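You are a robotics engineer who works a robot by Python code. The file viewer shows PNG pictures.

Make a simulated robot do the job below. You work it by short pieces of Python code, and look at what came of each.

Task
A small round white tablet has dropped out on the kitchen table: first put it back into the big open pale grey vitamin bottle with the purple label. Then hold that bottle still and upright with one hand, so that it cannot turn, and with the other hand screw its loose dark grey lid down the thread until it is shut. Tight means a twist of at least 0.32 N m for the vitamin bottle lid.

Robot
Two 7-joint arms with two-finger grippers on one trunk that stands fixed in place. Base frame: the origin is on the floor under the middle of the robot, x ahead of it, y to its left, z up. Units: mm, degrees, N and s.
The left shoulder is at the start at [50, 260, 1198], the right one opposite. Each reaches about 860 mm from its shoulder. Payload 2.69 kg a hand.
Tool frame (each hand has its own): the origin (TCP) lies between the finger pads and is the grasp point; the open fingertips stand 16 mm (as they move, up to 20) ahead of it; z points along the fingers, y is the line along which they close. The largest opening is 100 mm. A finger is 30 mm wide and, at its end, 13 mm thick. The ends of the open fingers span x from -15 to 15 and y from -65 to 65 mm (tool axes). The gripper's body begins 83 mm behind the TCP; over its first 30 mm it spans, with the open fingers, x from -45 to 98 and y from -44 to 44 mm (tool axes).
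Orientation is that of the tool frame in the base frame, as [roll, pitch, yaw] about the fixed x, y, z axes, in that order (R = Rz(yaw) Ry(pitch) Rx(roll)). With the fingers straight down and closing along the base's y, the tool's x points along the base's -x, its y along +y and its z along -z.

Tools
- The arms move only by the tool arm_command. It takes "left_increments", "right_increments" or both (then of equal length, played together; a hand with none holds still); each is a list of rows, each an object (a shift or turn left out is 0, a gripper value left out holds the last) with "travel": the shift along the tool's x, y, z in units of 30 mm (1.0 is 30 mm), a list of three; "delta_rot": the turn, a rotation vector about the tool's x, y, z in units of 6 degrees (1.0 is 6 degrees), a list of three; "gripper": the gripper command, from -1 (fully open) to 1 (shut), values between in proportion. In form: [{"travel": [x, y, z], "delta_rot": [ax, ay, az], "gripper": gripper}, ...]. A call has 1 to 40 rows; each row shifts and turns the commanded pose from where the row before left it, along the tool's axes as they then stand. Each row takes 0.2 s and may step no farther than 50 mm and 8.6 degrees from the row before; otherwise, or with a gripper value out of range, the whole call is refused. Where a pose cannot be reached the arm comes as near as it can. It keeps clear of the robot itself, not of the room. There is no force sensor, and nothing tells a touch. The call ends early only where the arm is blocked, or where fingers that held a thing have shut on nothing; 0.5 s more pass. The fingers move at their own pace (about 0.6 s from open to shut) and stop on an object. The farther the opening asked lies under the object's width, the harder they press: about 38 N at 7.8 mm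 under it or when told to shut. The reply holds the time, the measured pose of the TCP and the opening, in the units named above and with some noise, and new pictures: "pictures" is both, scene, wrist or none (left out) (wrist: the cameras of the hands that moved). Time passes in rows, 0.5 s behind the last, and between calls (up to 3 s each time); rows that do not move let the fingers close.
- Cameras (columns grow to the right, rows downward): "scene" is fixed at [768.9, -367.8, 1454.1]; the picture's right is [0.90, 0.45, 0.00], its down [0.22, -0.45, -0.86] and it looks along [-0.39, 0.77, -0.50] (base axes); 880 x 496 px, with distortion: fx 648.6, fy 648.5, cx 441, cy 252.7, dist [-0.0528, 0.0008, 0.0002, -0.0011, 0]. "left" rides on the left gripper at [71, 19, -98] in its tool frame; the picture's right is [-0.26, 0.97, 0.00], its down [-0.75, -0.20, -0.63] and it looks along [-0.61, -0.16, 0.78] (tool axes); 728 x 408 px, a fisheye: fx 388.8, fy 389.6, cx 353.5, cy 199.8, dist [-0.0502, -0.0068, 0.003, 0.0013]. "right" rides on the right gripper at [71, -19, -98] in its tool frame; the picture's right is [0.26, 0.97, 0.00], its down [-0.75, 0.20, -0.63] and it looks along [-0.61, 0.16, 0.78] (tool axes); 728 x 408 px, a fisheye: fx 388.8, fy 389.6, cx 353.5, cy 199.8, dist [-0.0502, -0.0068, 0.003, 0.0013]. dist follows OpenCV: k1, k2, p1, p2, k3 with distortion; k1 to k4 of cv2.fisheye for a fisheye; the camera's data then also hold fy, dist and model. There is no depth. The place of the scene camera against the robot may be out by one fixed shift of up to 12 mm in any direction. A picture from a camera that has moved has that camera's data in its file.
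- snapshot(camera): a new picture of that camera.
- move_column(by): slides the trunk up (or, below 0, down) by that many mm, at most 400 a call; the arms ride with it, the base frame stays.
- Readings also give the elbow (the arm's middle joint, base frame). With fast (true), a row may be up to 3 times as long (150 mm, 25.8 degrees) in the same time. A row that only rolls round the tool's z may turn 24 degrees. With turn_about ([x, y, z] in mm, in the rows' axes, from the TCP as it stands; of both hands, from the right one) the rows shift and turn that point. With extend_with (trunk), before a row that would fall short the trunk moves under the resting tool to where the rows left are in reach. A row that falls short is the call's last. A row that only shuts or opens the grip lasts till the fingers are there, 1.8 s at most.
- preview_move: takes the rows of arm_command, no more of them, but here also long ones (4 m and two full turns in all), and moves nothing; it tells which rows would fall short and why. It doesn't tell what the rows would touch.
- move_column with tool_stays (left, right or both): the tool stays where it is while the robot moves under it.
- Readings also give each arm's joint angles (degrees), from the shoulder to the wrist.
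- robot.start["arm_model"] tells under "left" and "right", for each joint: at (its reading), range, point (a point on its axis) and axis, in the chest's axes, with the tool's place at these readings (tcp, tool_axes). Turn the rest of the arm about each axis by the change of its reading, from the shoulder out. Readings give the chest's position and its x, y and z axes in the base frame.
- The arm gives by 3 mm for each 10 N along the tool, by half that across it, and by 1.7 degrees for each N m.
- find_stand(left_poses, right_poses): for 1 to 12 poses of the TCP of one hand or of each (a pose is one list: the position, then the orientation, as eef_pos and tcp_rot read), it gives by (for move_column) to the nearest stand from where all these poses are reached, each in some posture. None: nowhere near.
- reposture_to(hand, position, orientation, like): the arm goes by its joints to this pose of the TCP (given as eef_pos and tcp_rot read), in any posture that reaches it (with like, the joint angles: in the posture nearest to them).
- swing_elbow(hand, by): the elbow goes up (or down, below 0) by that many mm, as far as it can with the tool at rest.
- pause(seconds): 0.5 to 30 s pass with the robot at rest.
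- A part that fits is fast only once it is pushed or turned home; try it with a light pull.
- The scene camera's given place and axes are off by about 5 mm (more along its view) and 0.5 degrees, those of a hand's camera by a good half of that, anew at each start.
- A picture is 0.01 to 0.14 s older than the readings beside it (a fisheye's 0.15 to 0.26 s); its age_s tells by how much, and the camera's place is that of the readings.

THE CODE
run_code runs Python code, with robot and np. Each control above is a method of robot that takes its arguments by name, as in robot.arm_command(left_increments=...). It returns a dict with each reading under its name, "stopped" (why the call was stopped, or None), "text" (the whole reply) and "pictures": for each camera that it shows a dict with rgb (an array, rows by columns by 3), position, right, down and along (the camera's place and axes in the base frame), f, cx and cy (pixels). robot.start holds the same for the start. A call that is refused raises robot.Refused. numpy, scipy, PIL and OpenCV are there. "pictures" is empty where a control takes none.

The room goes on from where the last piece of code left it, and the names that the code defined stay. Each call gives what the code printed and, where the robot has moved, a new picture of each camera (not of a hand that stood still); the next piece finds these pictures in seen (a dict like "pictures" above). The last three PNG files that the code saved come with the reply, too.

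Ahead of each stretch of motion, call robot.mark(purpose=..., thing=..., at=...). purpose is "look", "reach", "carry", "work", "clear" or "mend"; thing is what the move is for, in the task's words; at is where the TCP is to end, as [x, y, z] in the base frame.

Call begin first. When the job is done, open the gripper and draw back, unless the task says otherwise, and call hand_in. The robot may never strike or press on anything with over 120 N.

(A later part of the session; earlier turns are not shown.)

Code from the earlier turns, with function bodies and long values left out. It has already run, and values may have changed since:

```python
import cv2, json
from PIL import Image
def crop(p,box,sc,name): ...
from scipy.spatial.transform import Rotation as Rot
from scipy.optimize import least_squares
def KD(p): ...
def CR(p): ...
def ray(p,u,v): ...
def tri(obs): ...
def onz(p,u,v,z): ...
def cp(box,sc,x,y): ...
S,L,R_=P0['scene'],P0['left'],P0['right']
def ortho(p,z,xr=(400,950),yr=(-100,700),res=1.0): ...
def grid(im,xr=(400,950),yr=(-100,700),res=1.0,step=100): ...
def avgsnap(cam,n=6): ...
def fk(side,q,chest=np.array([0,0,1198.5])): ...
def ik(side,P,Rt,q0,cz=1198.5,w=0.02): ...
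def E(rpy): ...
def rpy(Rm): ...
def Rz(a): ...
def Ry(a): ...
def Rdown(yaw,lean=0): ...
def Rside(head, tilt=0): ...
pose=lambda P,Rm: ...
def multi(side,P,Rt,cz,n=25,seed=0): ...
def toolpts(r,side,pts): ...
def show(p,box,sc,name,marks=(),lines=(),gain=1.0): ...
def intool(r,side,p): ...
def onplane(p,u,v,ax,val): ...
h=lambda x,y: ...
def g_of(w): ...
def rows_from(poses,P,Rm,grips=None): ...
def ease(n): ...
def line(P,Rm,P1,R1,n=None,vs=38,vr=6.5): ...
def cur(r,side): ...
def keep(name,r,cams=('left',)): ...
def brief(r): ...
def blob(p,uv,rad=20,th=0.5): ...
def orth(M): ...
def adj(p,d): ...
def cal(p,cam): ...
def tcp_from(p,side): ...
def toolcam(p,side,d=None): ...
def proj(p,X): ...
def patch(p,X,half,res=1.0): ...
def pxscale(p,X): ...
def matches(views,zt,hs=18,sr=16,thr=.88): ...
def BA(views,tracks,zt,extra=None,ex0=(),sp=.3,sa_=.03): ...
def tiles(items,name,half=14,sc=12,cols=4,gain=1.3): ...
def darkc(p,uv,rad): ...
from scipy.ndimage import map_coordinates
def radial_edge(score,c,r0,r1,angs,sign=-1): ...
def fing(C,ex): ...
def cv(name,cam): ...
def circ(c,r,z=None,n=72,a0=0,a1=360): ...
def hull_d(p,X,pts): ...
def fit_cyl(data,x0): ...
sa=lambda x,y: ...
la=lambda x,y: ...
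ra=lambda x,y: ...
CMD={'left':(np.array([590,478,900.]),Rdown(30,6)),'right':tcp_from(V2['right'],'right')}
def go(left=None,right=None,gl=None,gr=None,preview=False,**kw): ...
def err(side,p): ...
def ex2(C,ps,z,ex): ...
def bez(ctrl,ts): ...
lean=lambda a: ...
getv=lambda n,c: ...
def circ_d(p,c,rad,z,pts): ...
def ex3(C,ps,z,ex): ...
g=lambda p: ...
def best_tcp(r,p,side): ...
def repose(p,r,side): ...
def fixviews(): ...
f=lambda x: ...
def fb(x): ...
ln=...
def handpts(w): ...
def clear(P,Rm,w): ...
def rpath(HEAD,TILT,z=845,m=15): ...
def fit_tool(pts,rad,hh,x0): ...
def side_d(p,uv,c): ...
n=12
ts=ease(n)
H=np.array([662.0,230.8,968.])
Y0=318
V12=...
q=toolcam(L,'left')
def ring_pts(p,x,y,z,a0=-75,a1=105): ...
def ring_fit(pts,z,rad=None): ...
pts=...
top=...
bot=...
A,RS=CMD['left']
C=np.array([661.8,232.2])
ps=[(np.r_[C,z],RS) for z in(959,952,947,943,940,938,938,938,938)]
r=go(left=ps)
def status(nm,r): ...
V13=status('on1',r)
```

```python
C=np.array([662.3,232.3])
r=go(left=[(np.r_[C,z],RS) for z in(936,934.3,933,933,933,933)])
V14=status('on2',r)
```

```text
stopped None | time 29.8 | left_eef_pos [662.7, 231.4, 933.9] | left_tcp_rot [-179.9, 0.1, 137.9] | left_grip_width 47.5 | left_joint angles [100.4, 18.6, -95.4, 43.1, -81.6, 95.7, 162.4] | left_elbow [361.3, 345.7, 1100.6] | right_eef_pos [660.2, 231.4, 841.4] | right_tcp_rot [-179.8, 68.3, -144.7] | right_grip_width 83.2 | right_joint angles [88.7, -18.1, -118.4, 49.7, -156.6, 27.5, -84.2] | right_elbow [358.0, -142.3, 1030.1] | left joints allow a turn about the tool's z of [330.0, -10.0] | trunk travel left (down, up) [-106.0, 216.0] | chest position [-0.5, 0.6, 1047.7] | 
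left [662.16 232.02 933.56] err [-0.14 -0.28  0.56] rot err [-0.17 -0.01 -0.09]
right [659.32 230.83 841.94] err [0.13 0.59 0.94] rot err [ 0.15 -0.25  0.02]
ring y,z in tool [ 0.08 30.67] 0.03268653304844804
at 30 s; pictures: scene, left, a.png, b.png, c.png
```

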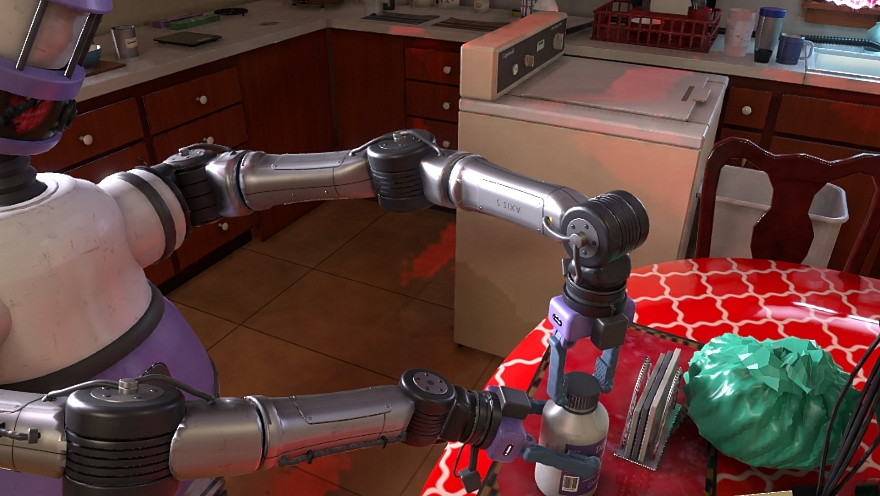

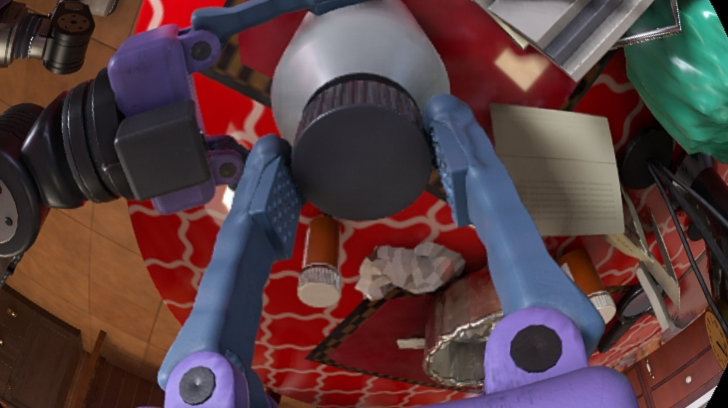

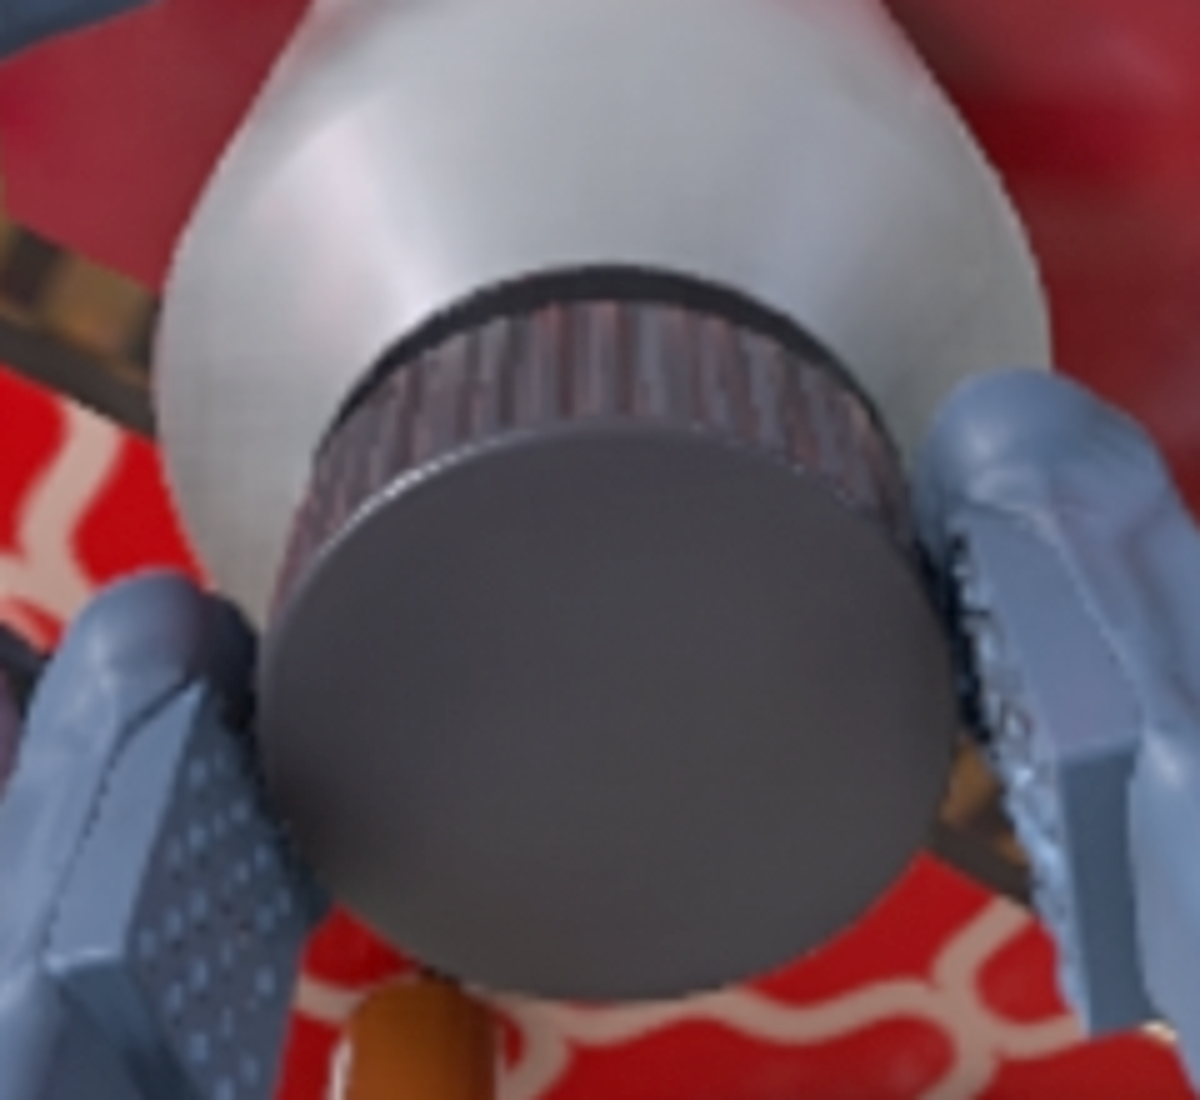

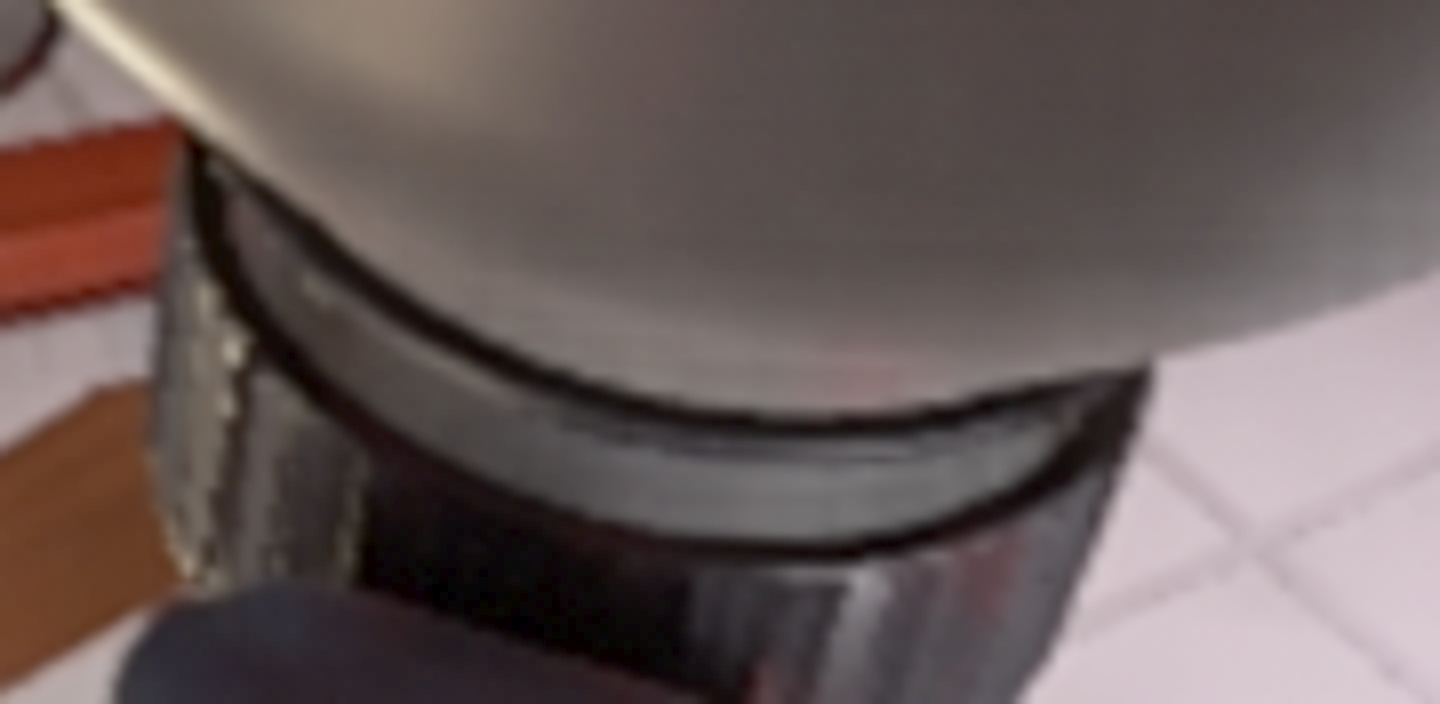

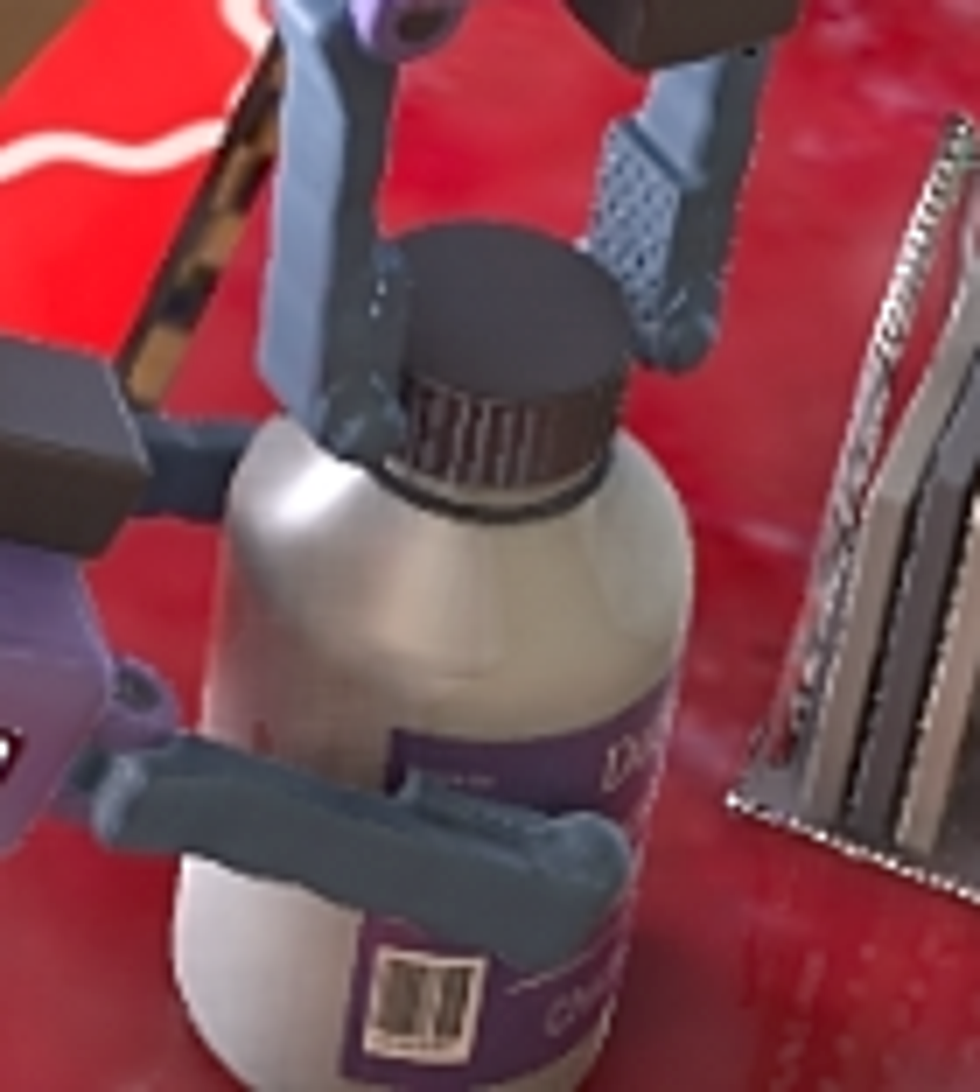

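```python
def lidrow(p):
    g=p['rgb'].astype(float).mean(2)[:,314:324].mean(1); ys=np.arange(366,407,.05); pr_=map_coordinates(g,[ys],order=3); gr=np.gradient(pr_)
    a=ys[np.where(ys<375,gr,0).argmin()]; b_=ys[np.where(ys>377.5,gr,0).argmin()]; return round(a,2),round(b_,2)
pr=cv('on2','right'); dd=(pr['position'][:2]-C); dd/=np.linalg.norm(dd)
print([ (z,proj(pr,np.r_[C+21*dd,z])[0].round(1)) for z in(906,908,910,912,916)])
print(lidrow(V13['right']),lidrow(V14['right']))
robot.mark(purpose='work',thing='lid: screw it down on the vitamin bottle',at=[662.3,232.3,929.])
YAW=318.; 
steps=[0,4]+[8.5]*20+[6]
ps=[]; y=YAW
for d in steps:
    y-=d; ps.append((np.r_[C,931.5-3.5*(318-y)/360],Rdown(y)))
YAW=y
r=go(left=ps+[ps[-1]]*3)
V15=status('t180',r); print(YAW,lidrow(V15['right']))
```

```text
[(906, array([297.7, 370.7])), (908, array([296.8, 374.7])), (910, array([295.9, 378.5])), (912, array([295. , 382.3])), (916, array([293.3, 389.6]))]
(np.float64(370.8), np.float64(395.7)) (np.float64(370.75), np.float64(386.65))
stopped None | time 35.1 | left_eef_pos [662.2, 232.2, 932.3] | left_tcp_rot [-179.8, -0.1, -41.8] | left_grip_width 47.5 | left_joint angles [98.6, 18.8, -91.0, 43.4, -85.7, 96.9, -17.0] | left_elbow [365.1, 347.1, 1094.0] | right_eef_pos [660.3, 231.2, 841.3] | right_tcp_rot [-179.7, 68.2, -145.0] | right_grip_width 83.2 | right_joint angles [88.7, -18.2, -118.5, 49.6, -156.3, 27.5, -84.3] | right_elbow [358.0, -138.2, 1028.1] | left joints allow a turn about the tool's z of [150.0, -190.0] | trunk travel left (down, up) [-106.0, 216.0] | chest position [-0.7, 0.5, 1047.7] | 
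left [662.19 232.23 931.81] err [-0.11 -0.07  2.06] rot err [-0.02 -0.18  0.2 ]
right [659.3  230.8  841.66] err [0.12 0.56 0.66] rot err [ 0.1  -0.17 -0.16]
ring y,z in tool [ 0.1  28.61] 0.0708277875294403
138.0 (np.float64(370.75), np.float64(382.75))
at 35 s; pictures: scene, left, a.png, b.png, c.png
```

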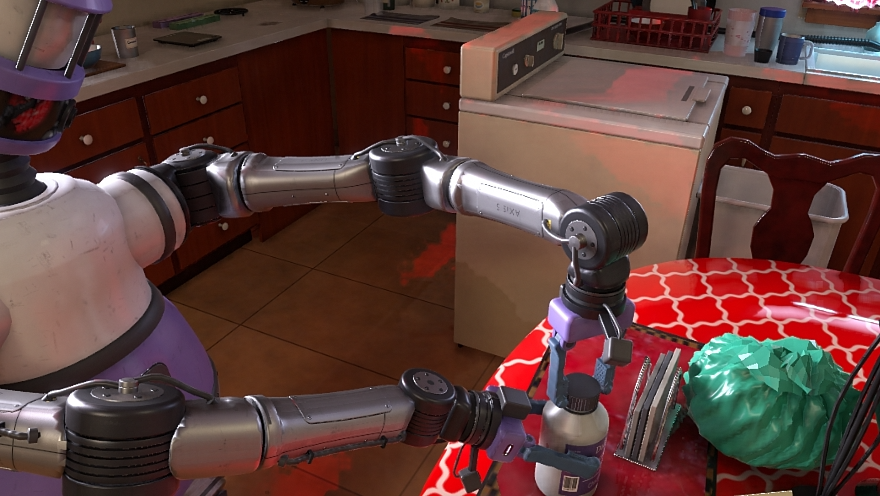

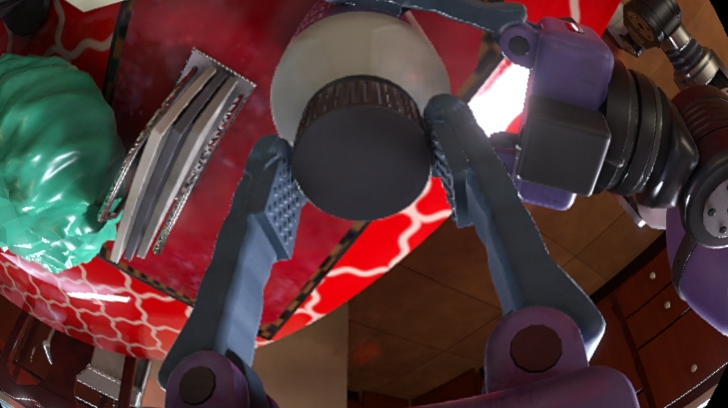

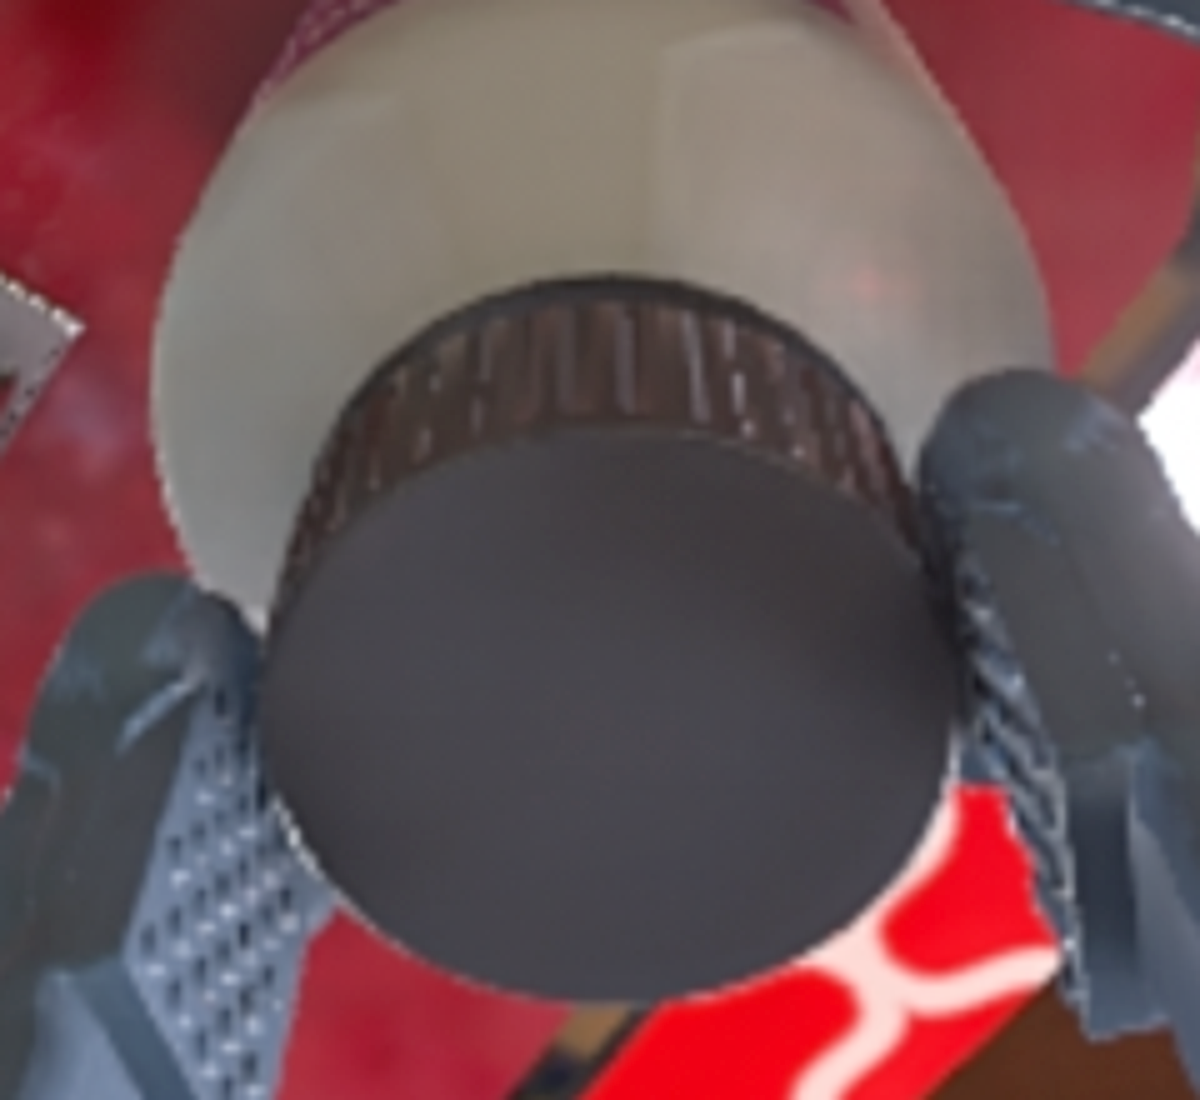

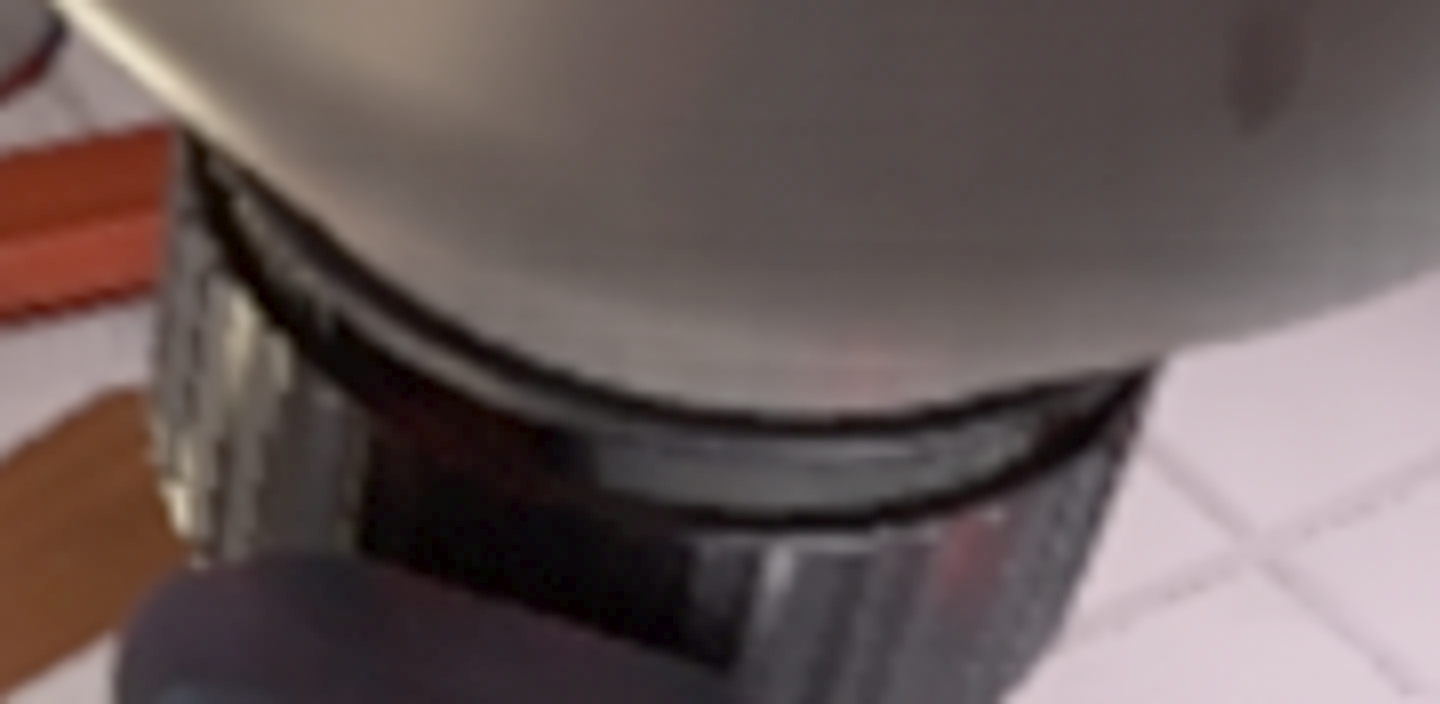

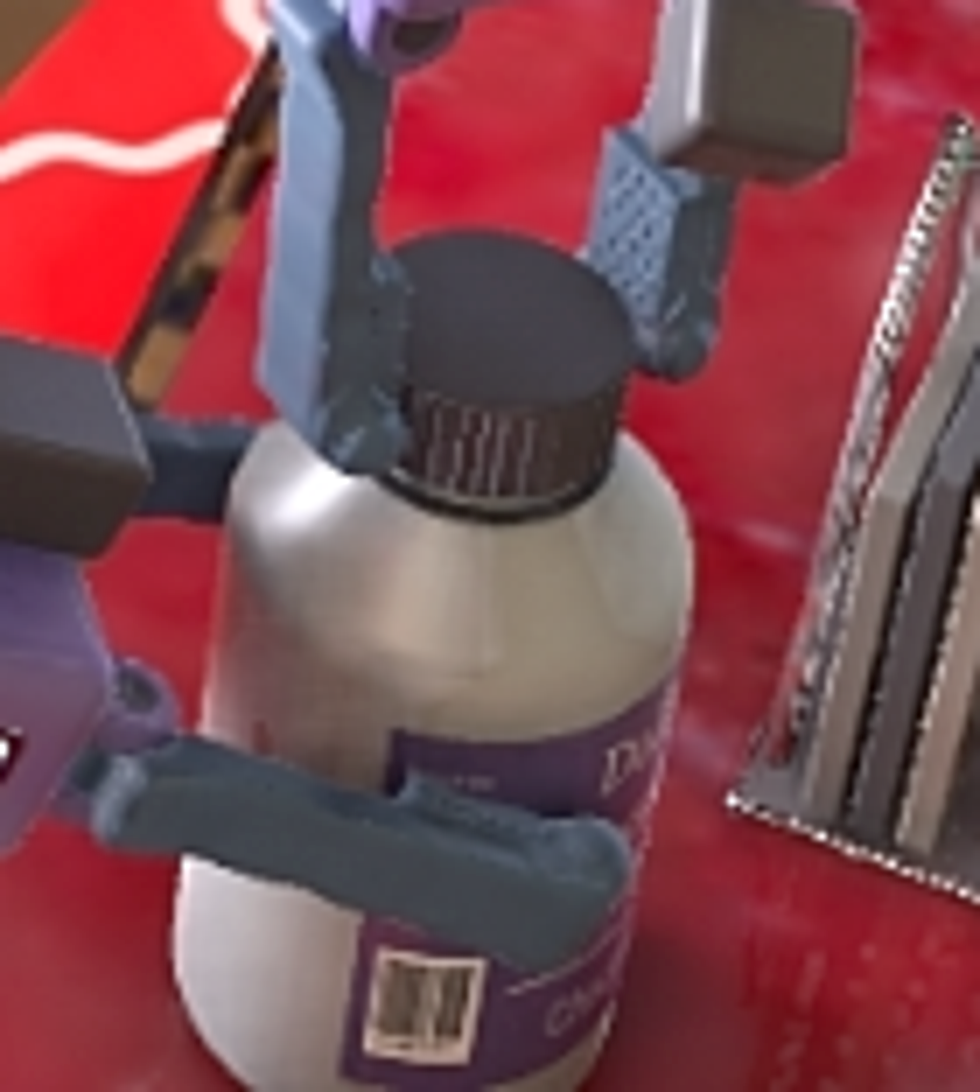

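```python
def yawerr(r):
    out=[]
    for sd_ in('left','right'):
        P,Rm=best_tcp(r,r['pictures'][sd_] if sd_ in r['pictures'] else robot.snapshot(camera=sd_)['pictures'][sd_],sd_)
        out.append(np.degrees(Rot.from_matrix(Rm@CMD[sd_][1].T).as_rotvec())[2]); 
        if sd_=='left': dz=P[2]-CMD[sd_][0][2]
    return out[0],out[1],dz
def turn(steps,still=0):
    global YAW
    ps=[]; z=CMD['left'][0][2]; y=YAW
    for d in steps:
        y-=d; z-=3.7*d/360; ps.append((np.r_[C,z],Rdown(y)))
    r=go(left=ps+[ps[-1]]*still)
    if r: YAW=y
    return r
for st in ([5]+[8.5]*8+[7],[7,8.5,6.5],[7,8.5,6.5],[7,8.5,8.5]):
    r=turn(st,1)
    if not r: break
    e=yawerr(r); print('>>',318-YAW,np.round(e,2),lidrow(avgsnap('right',2)))
    if e[0]>.8 or r['stopped']: break
V16=status('t326',r)
```

```text
stopped None | time 37.5 | left_eef_pos [662.1, 233.2, 929.8] | left_tcp_rot [-179.9, 0.0, -121.1] | left_grip_width 47.5 | left_joint angles [98.0, 18.8, -89.6, 43.3, -86.8, 97.4, -96.4] | left_elbow [365.8, 347.5, 1091.3] | right_eef_pos [660.2, 231.4, 841.3] | right_tcp_rot [-179.8, 68.3, -145.5] | right_grip_width 83.2 | right_joint angles [88.7, -18.5, -118.5, 49.5, -156.0, 28.3, -84.3] | right_elbow [359.4, -138.1, 1030.9] | left joints allow a turn about the tool's z of [70.0, -270.0] | trunk travel left (down, up) [-106.0, 216.0] | chest position [-0.7, 0.5, 1047.7] | 
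>> 260.0 [ 0.87 -0.73  1.22] (np.float64(370.8), np.float64(386.8))
left [662.31 232.85 930.15] err [0.01 0.55 1.22] rot err [-0.13 -0.1   0.87]
right [659.47 231.17 841.84] err [0.28 0.94 0.84] rot err [ 0.1  -0.21 -0.73]
ring y,z in tool [-0.07 27.79] 0.06383662110882149
at 37 s; pictures: scene, left, a.png, b.png, c.png
```

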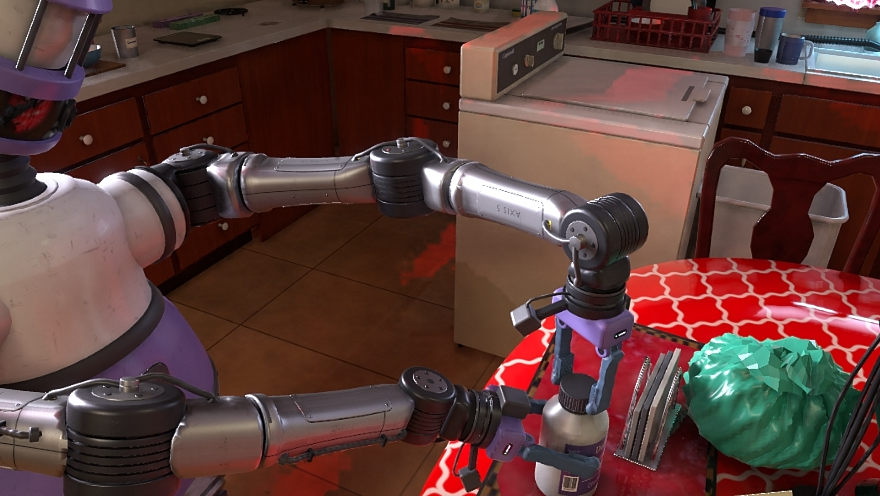

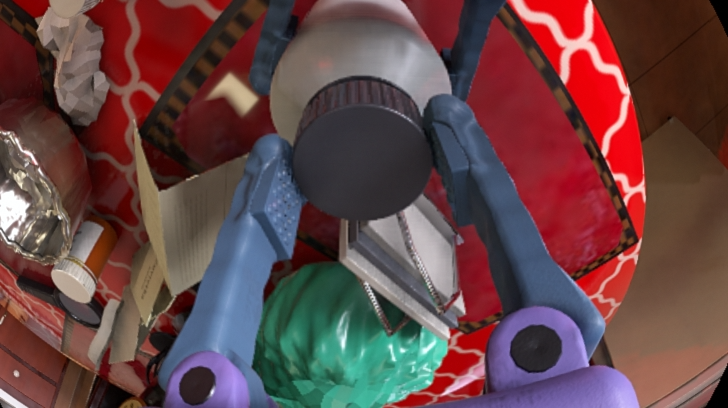

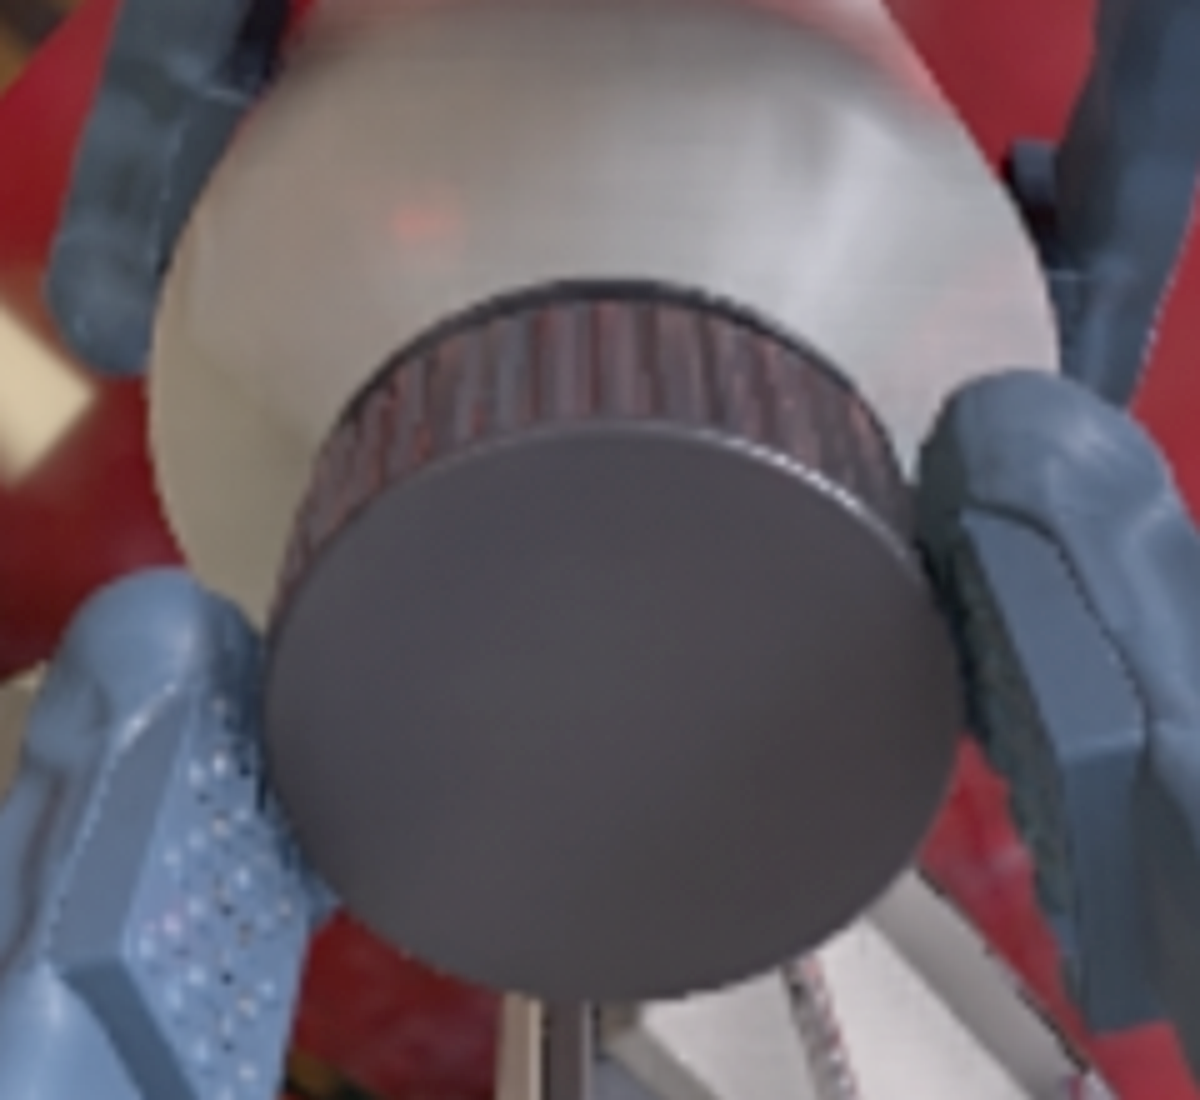

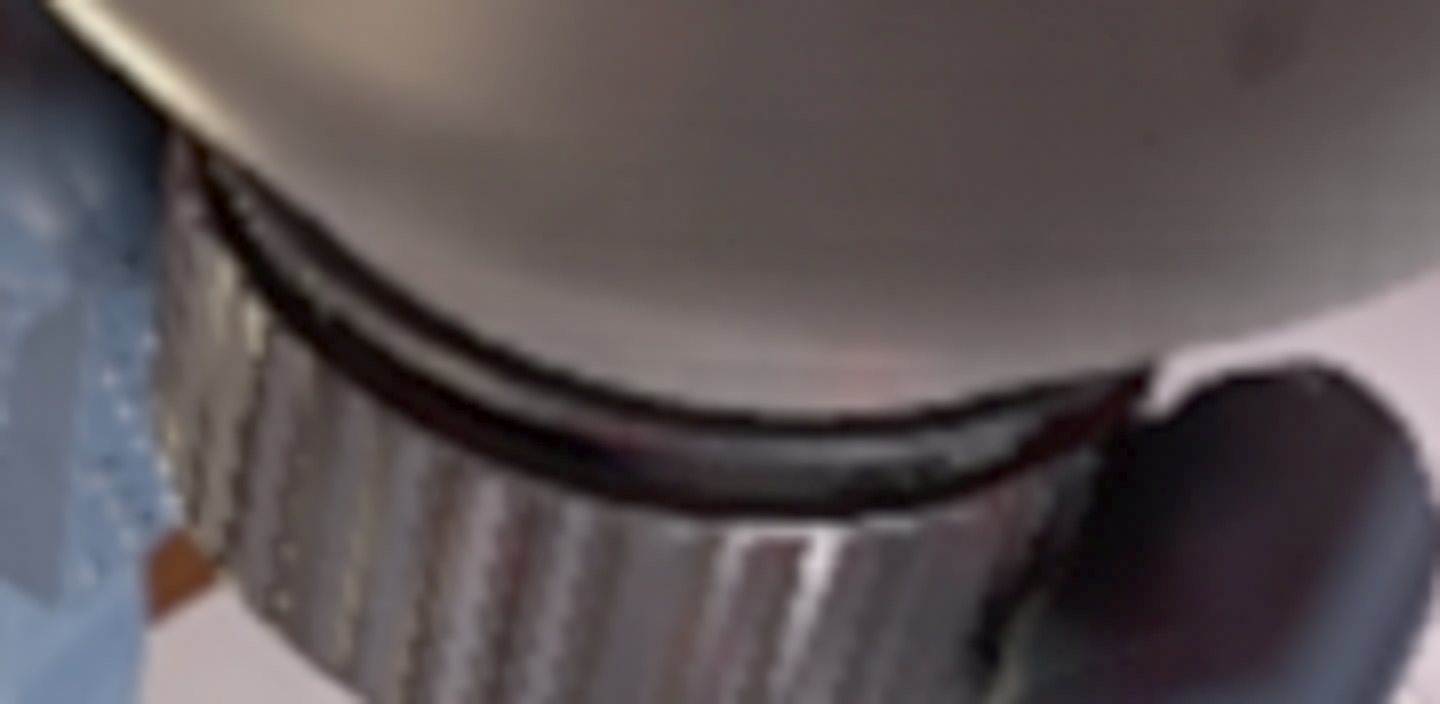

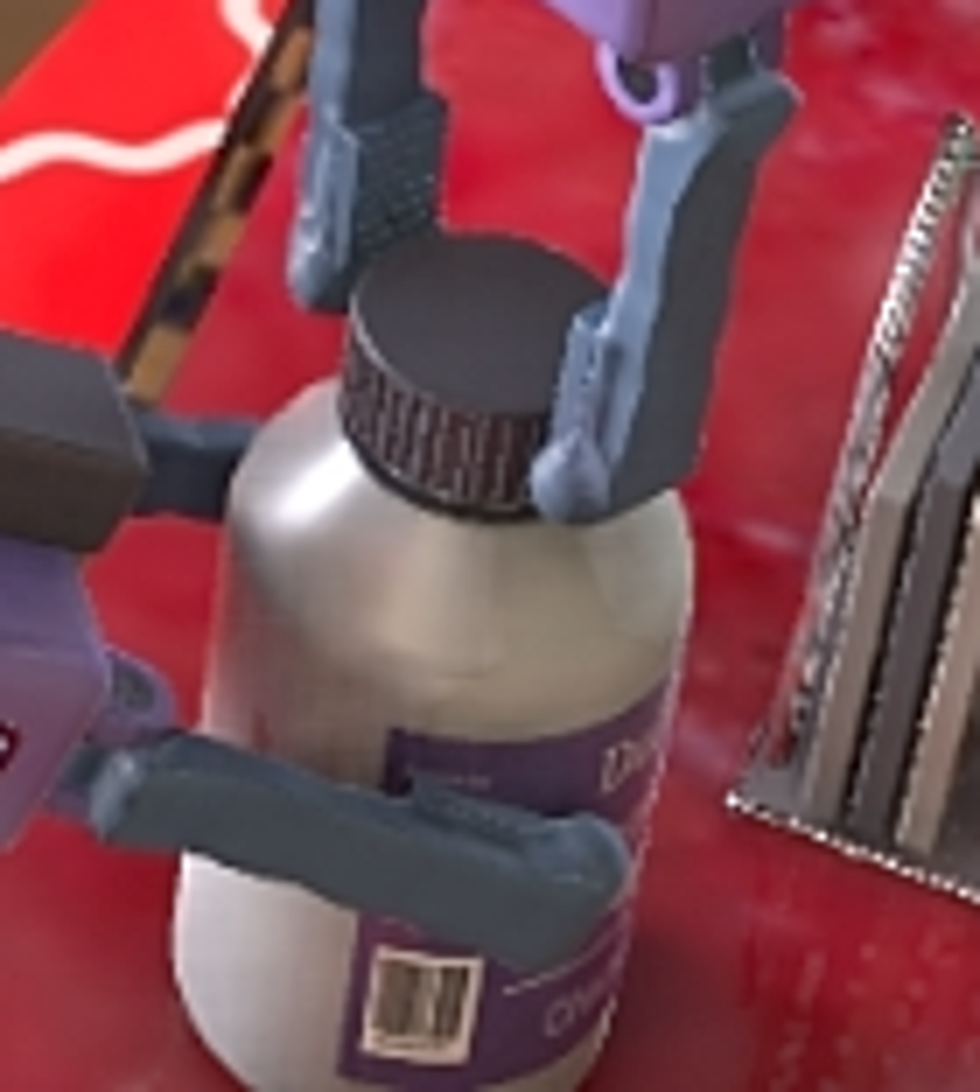

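```python
r=turn([1.5,1.5],3); e=yawerr(r); print('>>',318-YAW,np.round(e,2))
V17=status('t263',r)
def ribs(p):
    a=np.radians(np.arange(-45,75,.1)); zs=np.arange(6,21,.1); AA,ZZ=np.meshgrid(a,zs)
    U=proj(q,np.c_[.3+23.8*np.cos(AA.ravel()),-.2+23.8*np.sin(AA.ravel()),ZZ.ravel()]).reshape(AA.shape+(2,)).astype(np.float32)
    im=cv2.remap(p['rgb'],U[...,0],U[...,1],cv2.INTER_CUBIC).astype(float); return (255*np.clip(im/np.percentile(im,99),0,1)).astype(np.uint8)
Image.fromarray(np.vstack([ribs(V['left']) for V in(V12,V14,V15,V16,V17)])).save('a.png')
ims=[]
for V in(V16,V17):
    show(V['right'],(220,340,400,408),8,'b.png',gain=1.5); ims.append(np.array(Image.open('b.png')))
Image.fromarray(np.vstack(ims)).save('b.png')
```

```text
stopped None | time 38.5 | left_eef_pos [662.3, 233.3, 929.8] | left_tcp_rot [-180.0, -0.1, -124.1] | left_grip_width 47.5 | left_joint angles [98.0, 18.7, -89.6, 43.1, -86.9, 97.5, -99.5] | left_elbow [365.8, 347.5, 1091.3] | right_eef_pos [660.3, 231.4, 841.4] | right_tcp_rot [-179.8, 68.1, -145.8] | right_grip_width 83.2 | right_joint angles [88.7, -18.5, -118.5, 49.4, -155.8, 28.3, -84.4] | right_elbow [355.6, -137.8, 1030.2] | left joints allow a turn about the tool's z of [70.0, -270.0] | trunk travel left (down, up) [-106.0, 216.0] | chest position [-0.8, 0.6, 1047.7] | 
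>> 263.0 [ 0.91 -0.91  1.36]
left [662.37 233.22 930.26] err [0.07 0.92 1.36] rot err [-0.07  0.    0.91]
right [659.78 230.97 841.88] err [0.59 0.74 0.88] rot err [ 0.06 -0.12 -0.91]
ring y,z in tool [-0.12 27.71] 0.06988133113389594
at 39 s; pictures: scene, c.png, a.png, b.png
```

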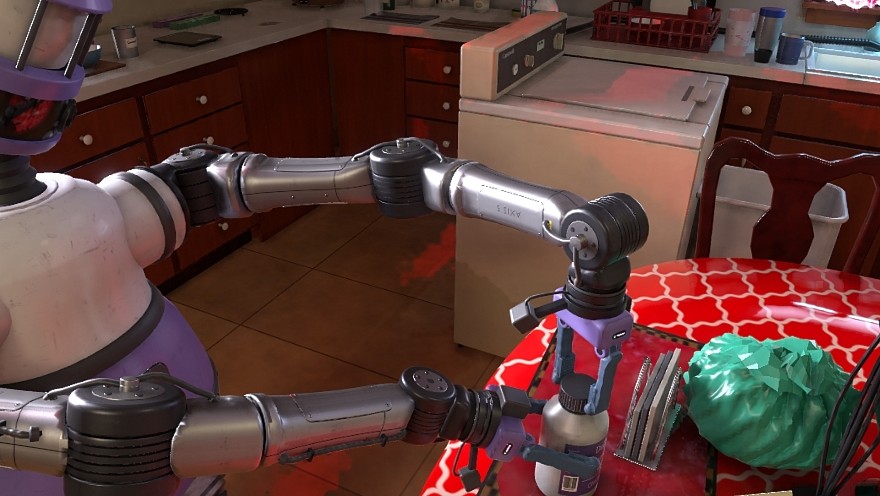

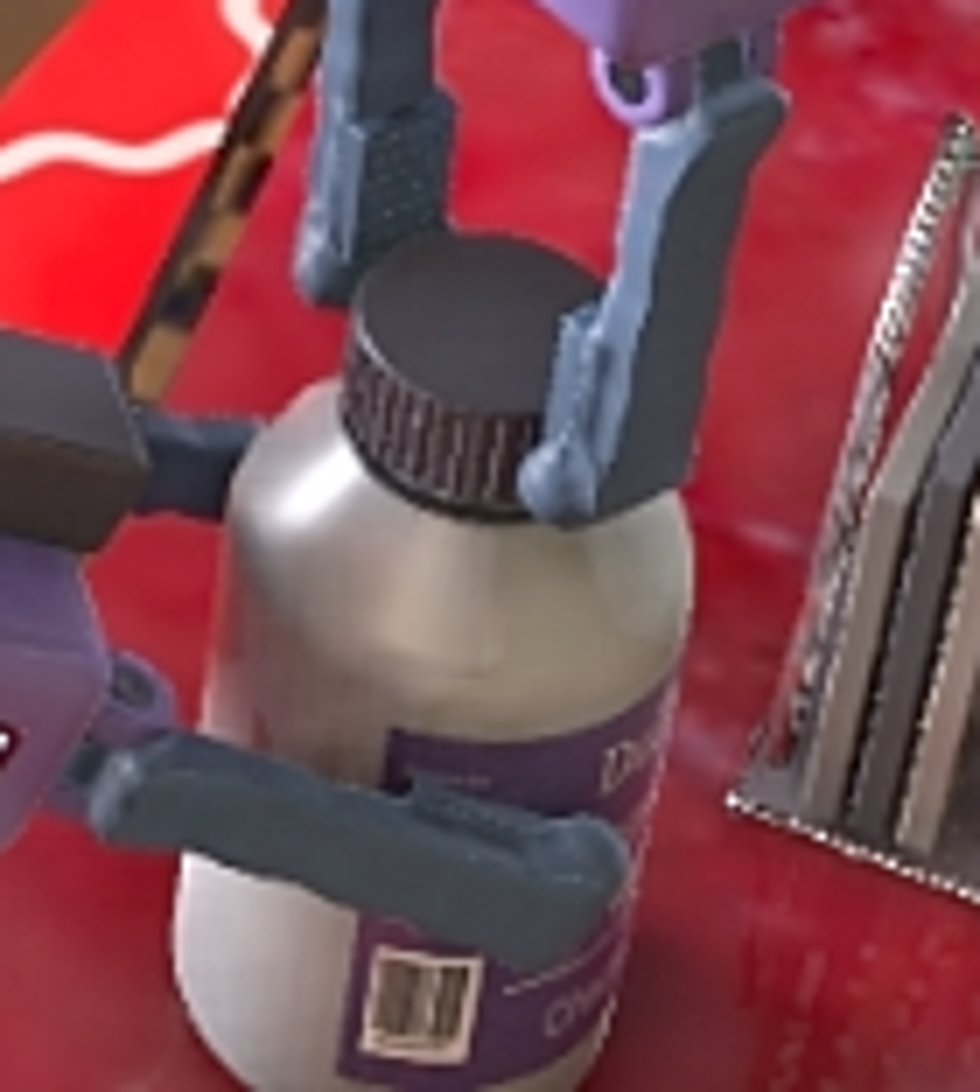

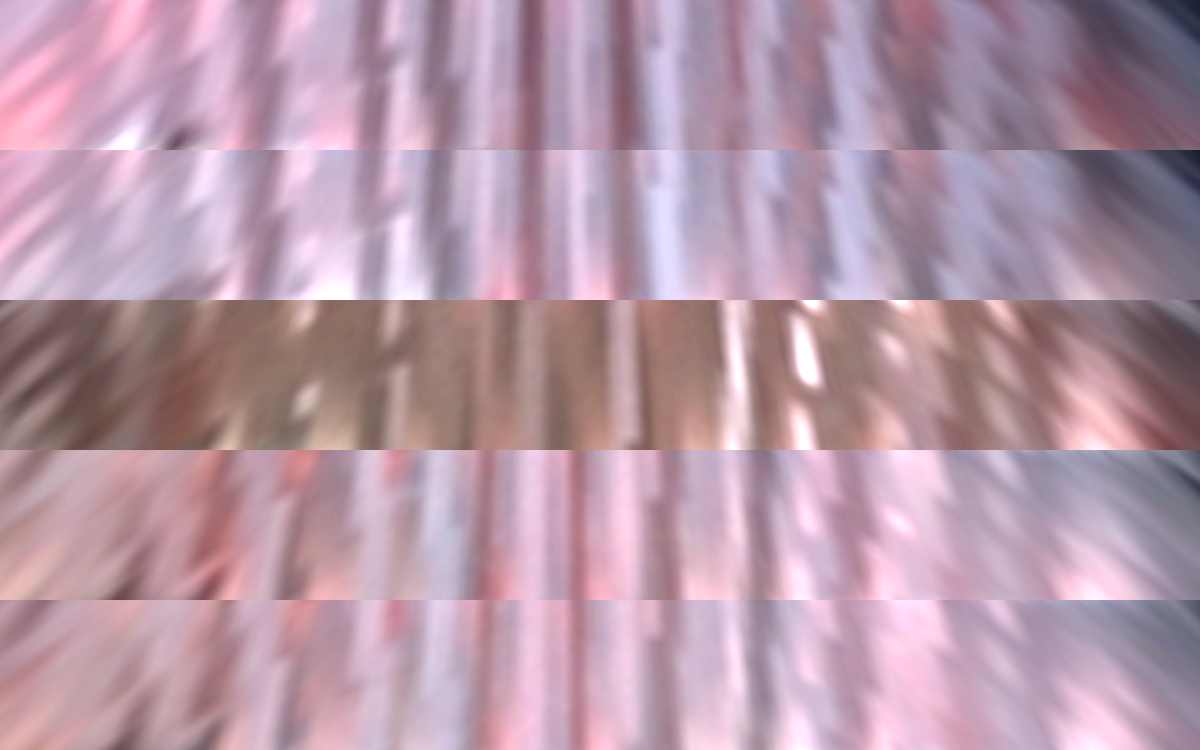

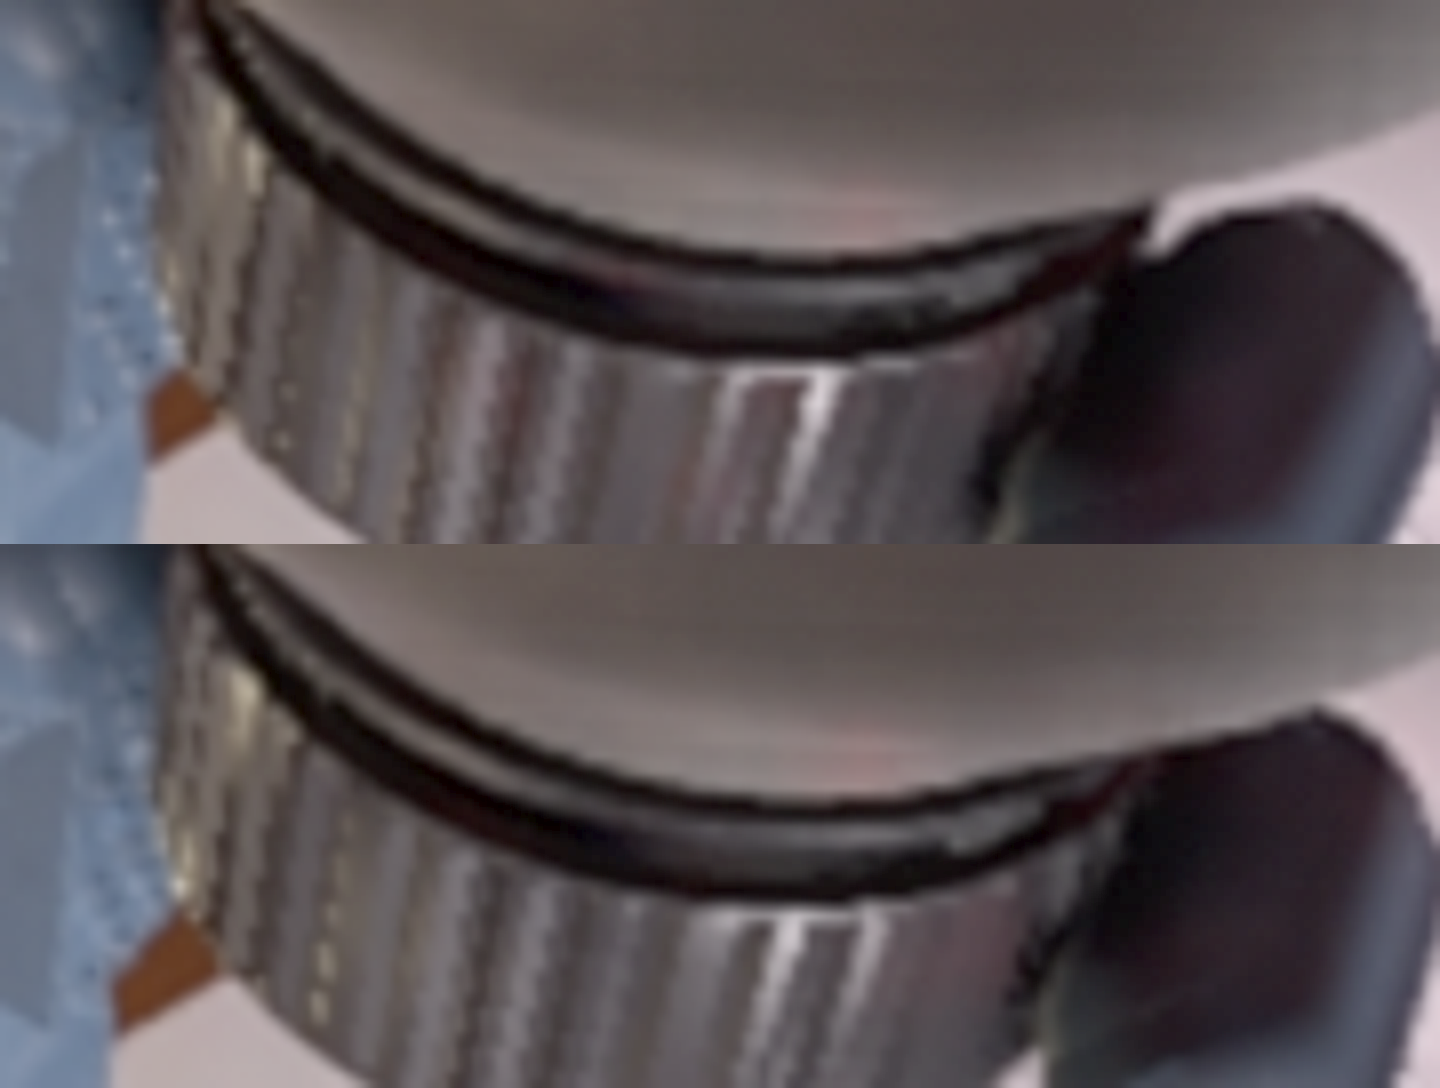

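```python
r=turn([2,2],3); e=yawerr(r); print('>>',318-YAW,np.round(e,2))
if (e[0]-e[1])/2<1.25:
    r=turn([2,2],3); e=yawerr(r); print('>>',318-YAW,np.round(e,2))
V18=status('t271',r)
Image.fromarray(np.vstack([ribs(V['left']) for V in(V16,V17,V18)])).save('a.png')
ims=[]
for V in(V17,V18):
    show(V['right'],(220,340,400,408),8,'b.png',gain=1.5); ims.append(np.array(Image.open('b.png')))
Image.fromarray(np.vstack(ims)).save('b.png')
g=lambda p:cv2.cvtColor(p['rgb'],cv2.COLOR_RGB2GRAY).astype(np.float32)[110:280,0:100]
for V in(V14,V15,V16,V17,V18):
    W=np.eye(2,3,dtype=np.float32); cv2.findTransformECC(g(V14['right']),g(V['right']),W,cv2.MOTION_TRANSLATION)
    pr=cv('on2','right'); d0=ray(pr,50,190)[1]; d1=ray(pr,50+W[0,2],190+W[1,2])[1]; print('right hand yaw from far wall',round(-np.degrees(np.arctan2(d1[1],d1[0])-np.arctan2(d0[1],d0[0])),2))
```

```text
stopped None | time 39.6 | left_eef_pos [662.4, 233.3, 929.8] | left_tcp_rot [-179.9, -0.2, -127.7] | left_grip_width 47.5 | left_joint angles [98.0, 18.6, -89.5, 42.9, -86.9, 97.5, -103.2] | left_elbow [365.8, 347.5, 1091.3] | right_eef_pos [660.3, 231.5, 841.4] | right_tcp_rot [-179.9, 68.1, -145.9] | right_grip_width 83.2 | right_joint angles [88.7, -18.6, -118.5, 49.3, -155.8, 28.5, -84.4] | right_elbow [355.6, -137.8, 1030.2] | left joints allow a turn about the tool's z of [60.0, -270.0] | trunk travel left (down, up) [-106.0, 216.0] | chest position [-0.7, 0.6, 1047.7] | 
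>> 267.0 [ 1.32 -1.02  1.58]
stopped None | time 40.7 | left_eef_pos [662.2, 233.3, 929.7] | left_tcp_rot [-179.8, -0.1, -131.7] | left_grip_width 47.5 | left_joint angles [98.0, 18.8, -89.5, 43.2, -86.9, 97.5, -107.1] | left_elbow [365.8, 347.5, 1091.3] | right_eef_pos [660.2, 231.4, 841.3] | right_tcp_rot [-179.8, 68.2, -145.7] | right_grip_width 83.2 | right_joint angles [88.7, -18.6, -118.5, 49.4, -156.0, 28.5, -84.3] | right_elbow [355.6, -137.8, 1030.2] | left joints allow a turn about the tool's z of [60.0, -280.0] | trunk travel left (down, up) [-106.0, 216.0] | chest position [-0.7, 0.6, 1047.7] | 
>> 271.0 [ 1.27 -0.95  1.7 ]
left [662.18 232.88 930.52] err [-0.12  0.58  1.7 ] rot err [-0.17 -0.09  1.27]
right [659.41 231.06 842.08] err [0.23 0.83 1.08] rot err [ 0.08 -0.21 -0.95]
ring y,z in tool [-0.01 27.69] 0.0474607934893303
right hand yaw from far wall -0.0
right hand yaw from far wall -0.1
right hand yaw from far wall -0.51
right hand yaw from far wall -0.8
right hand yaw from far wall -0.95
at 41 s; pictures: scene, left, c.png, a.png, b.png
```

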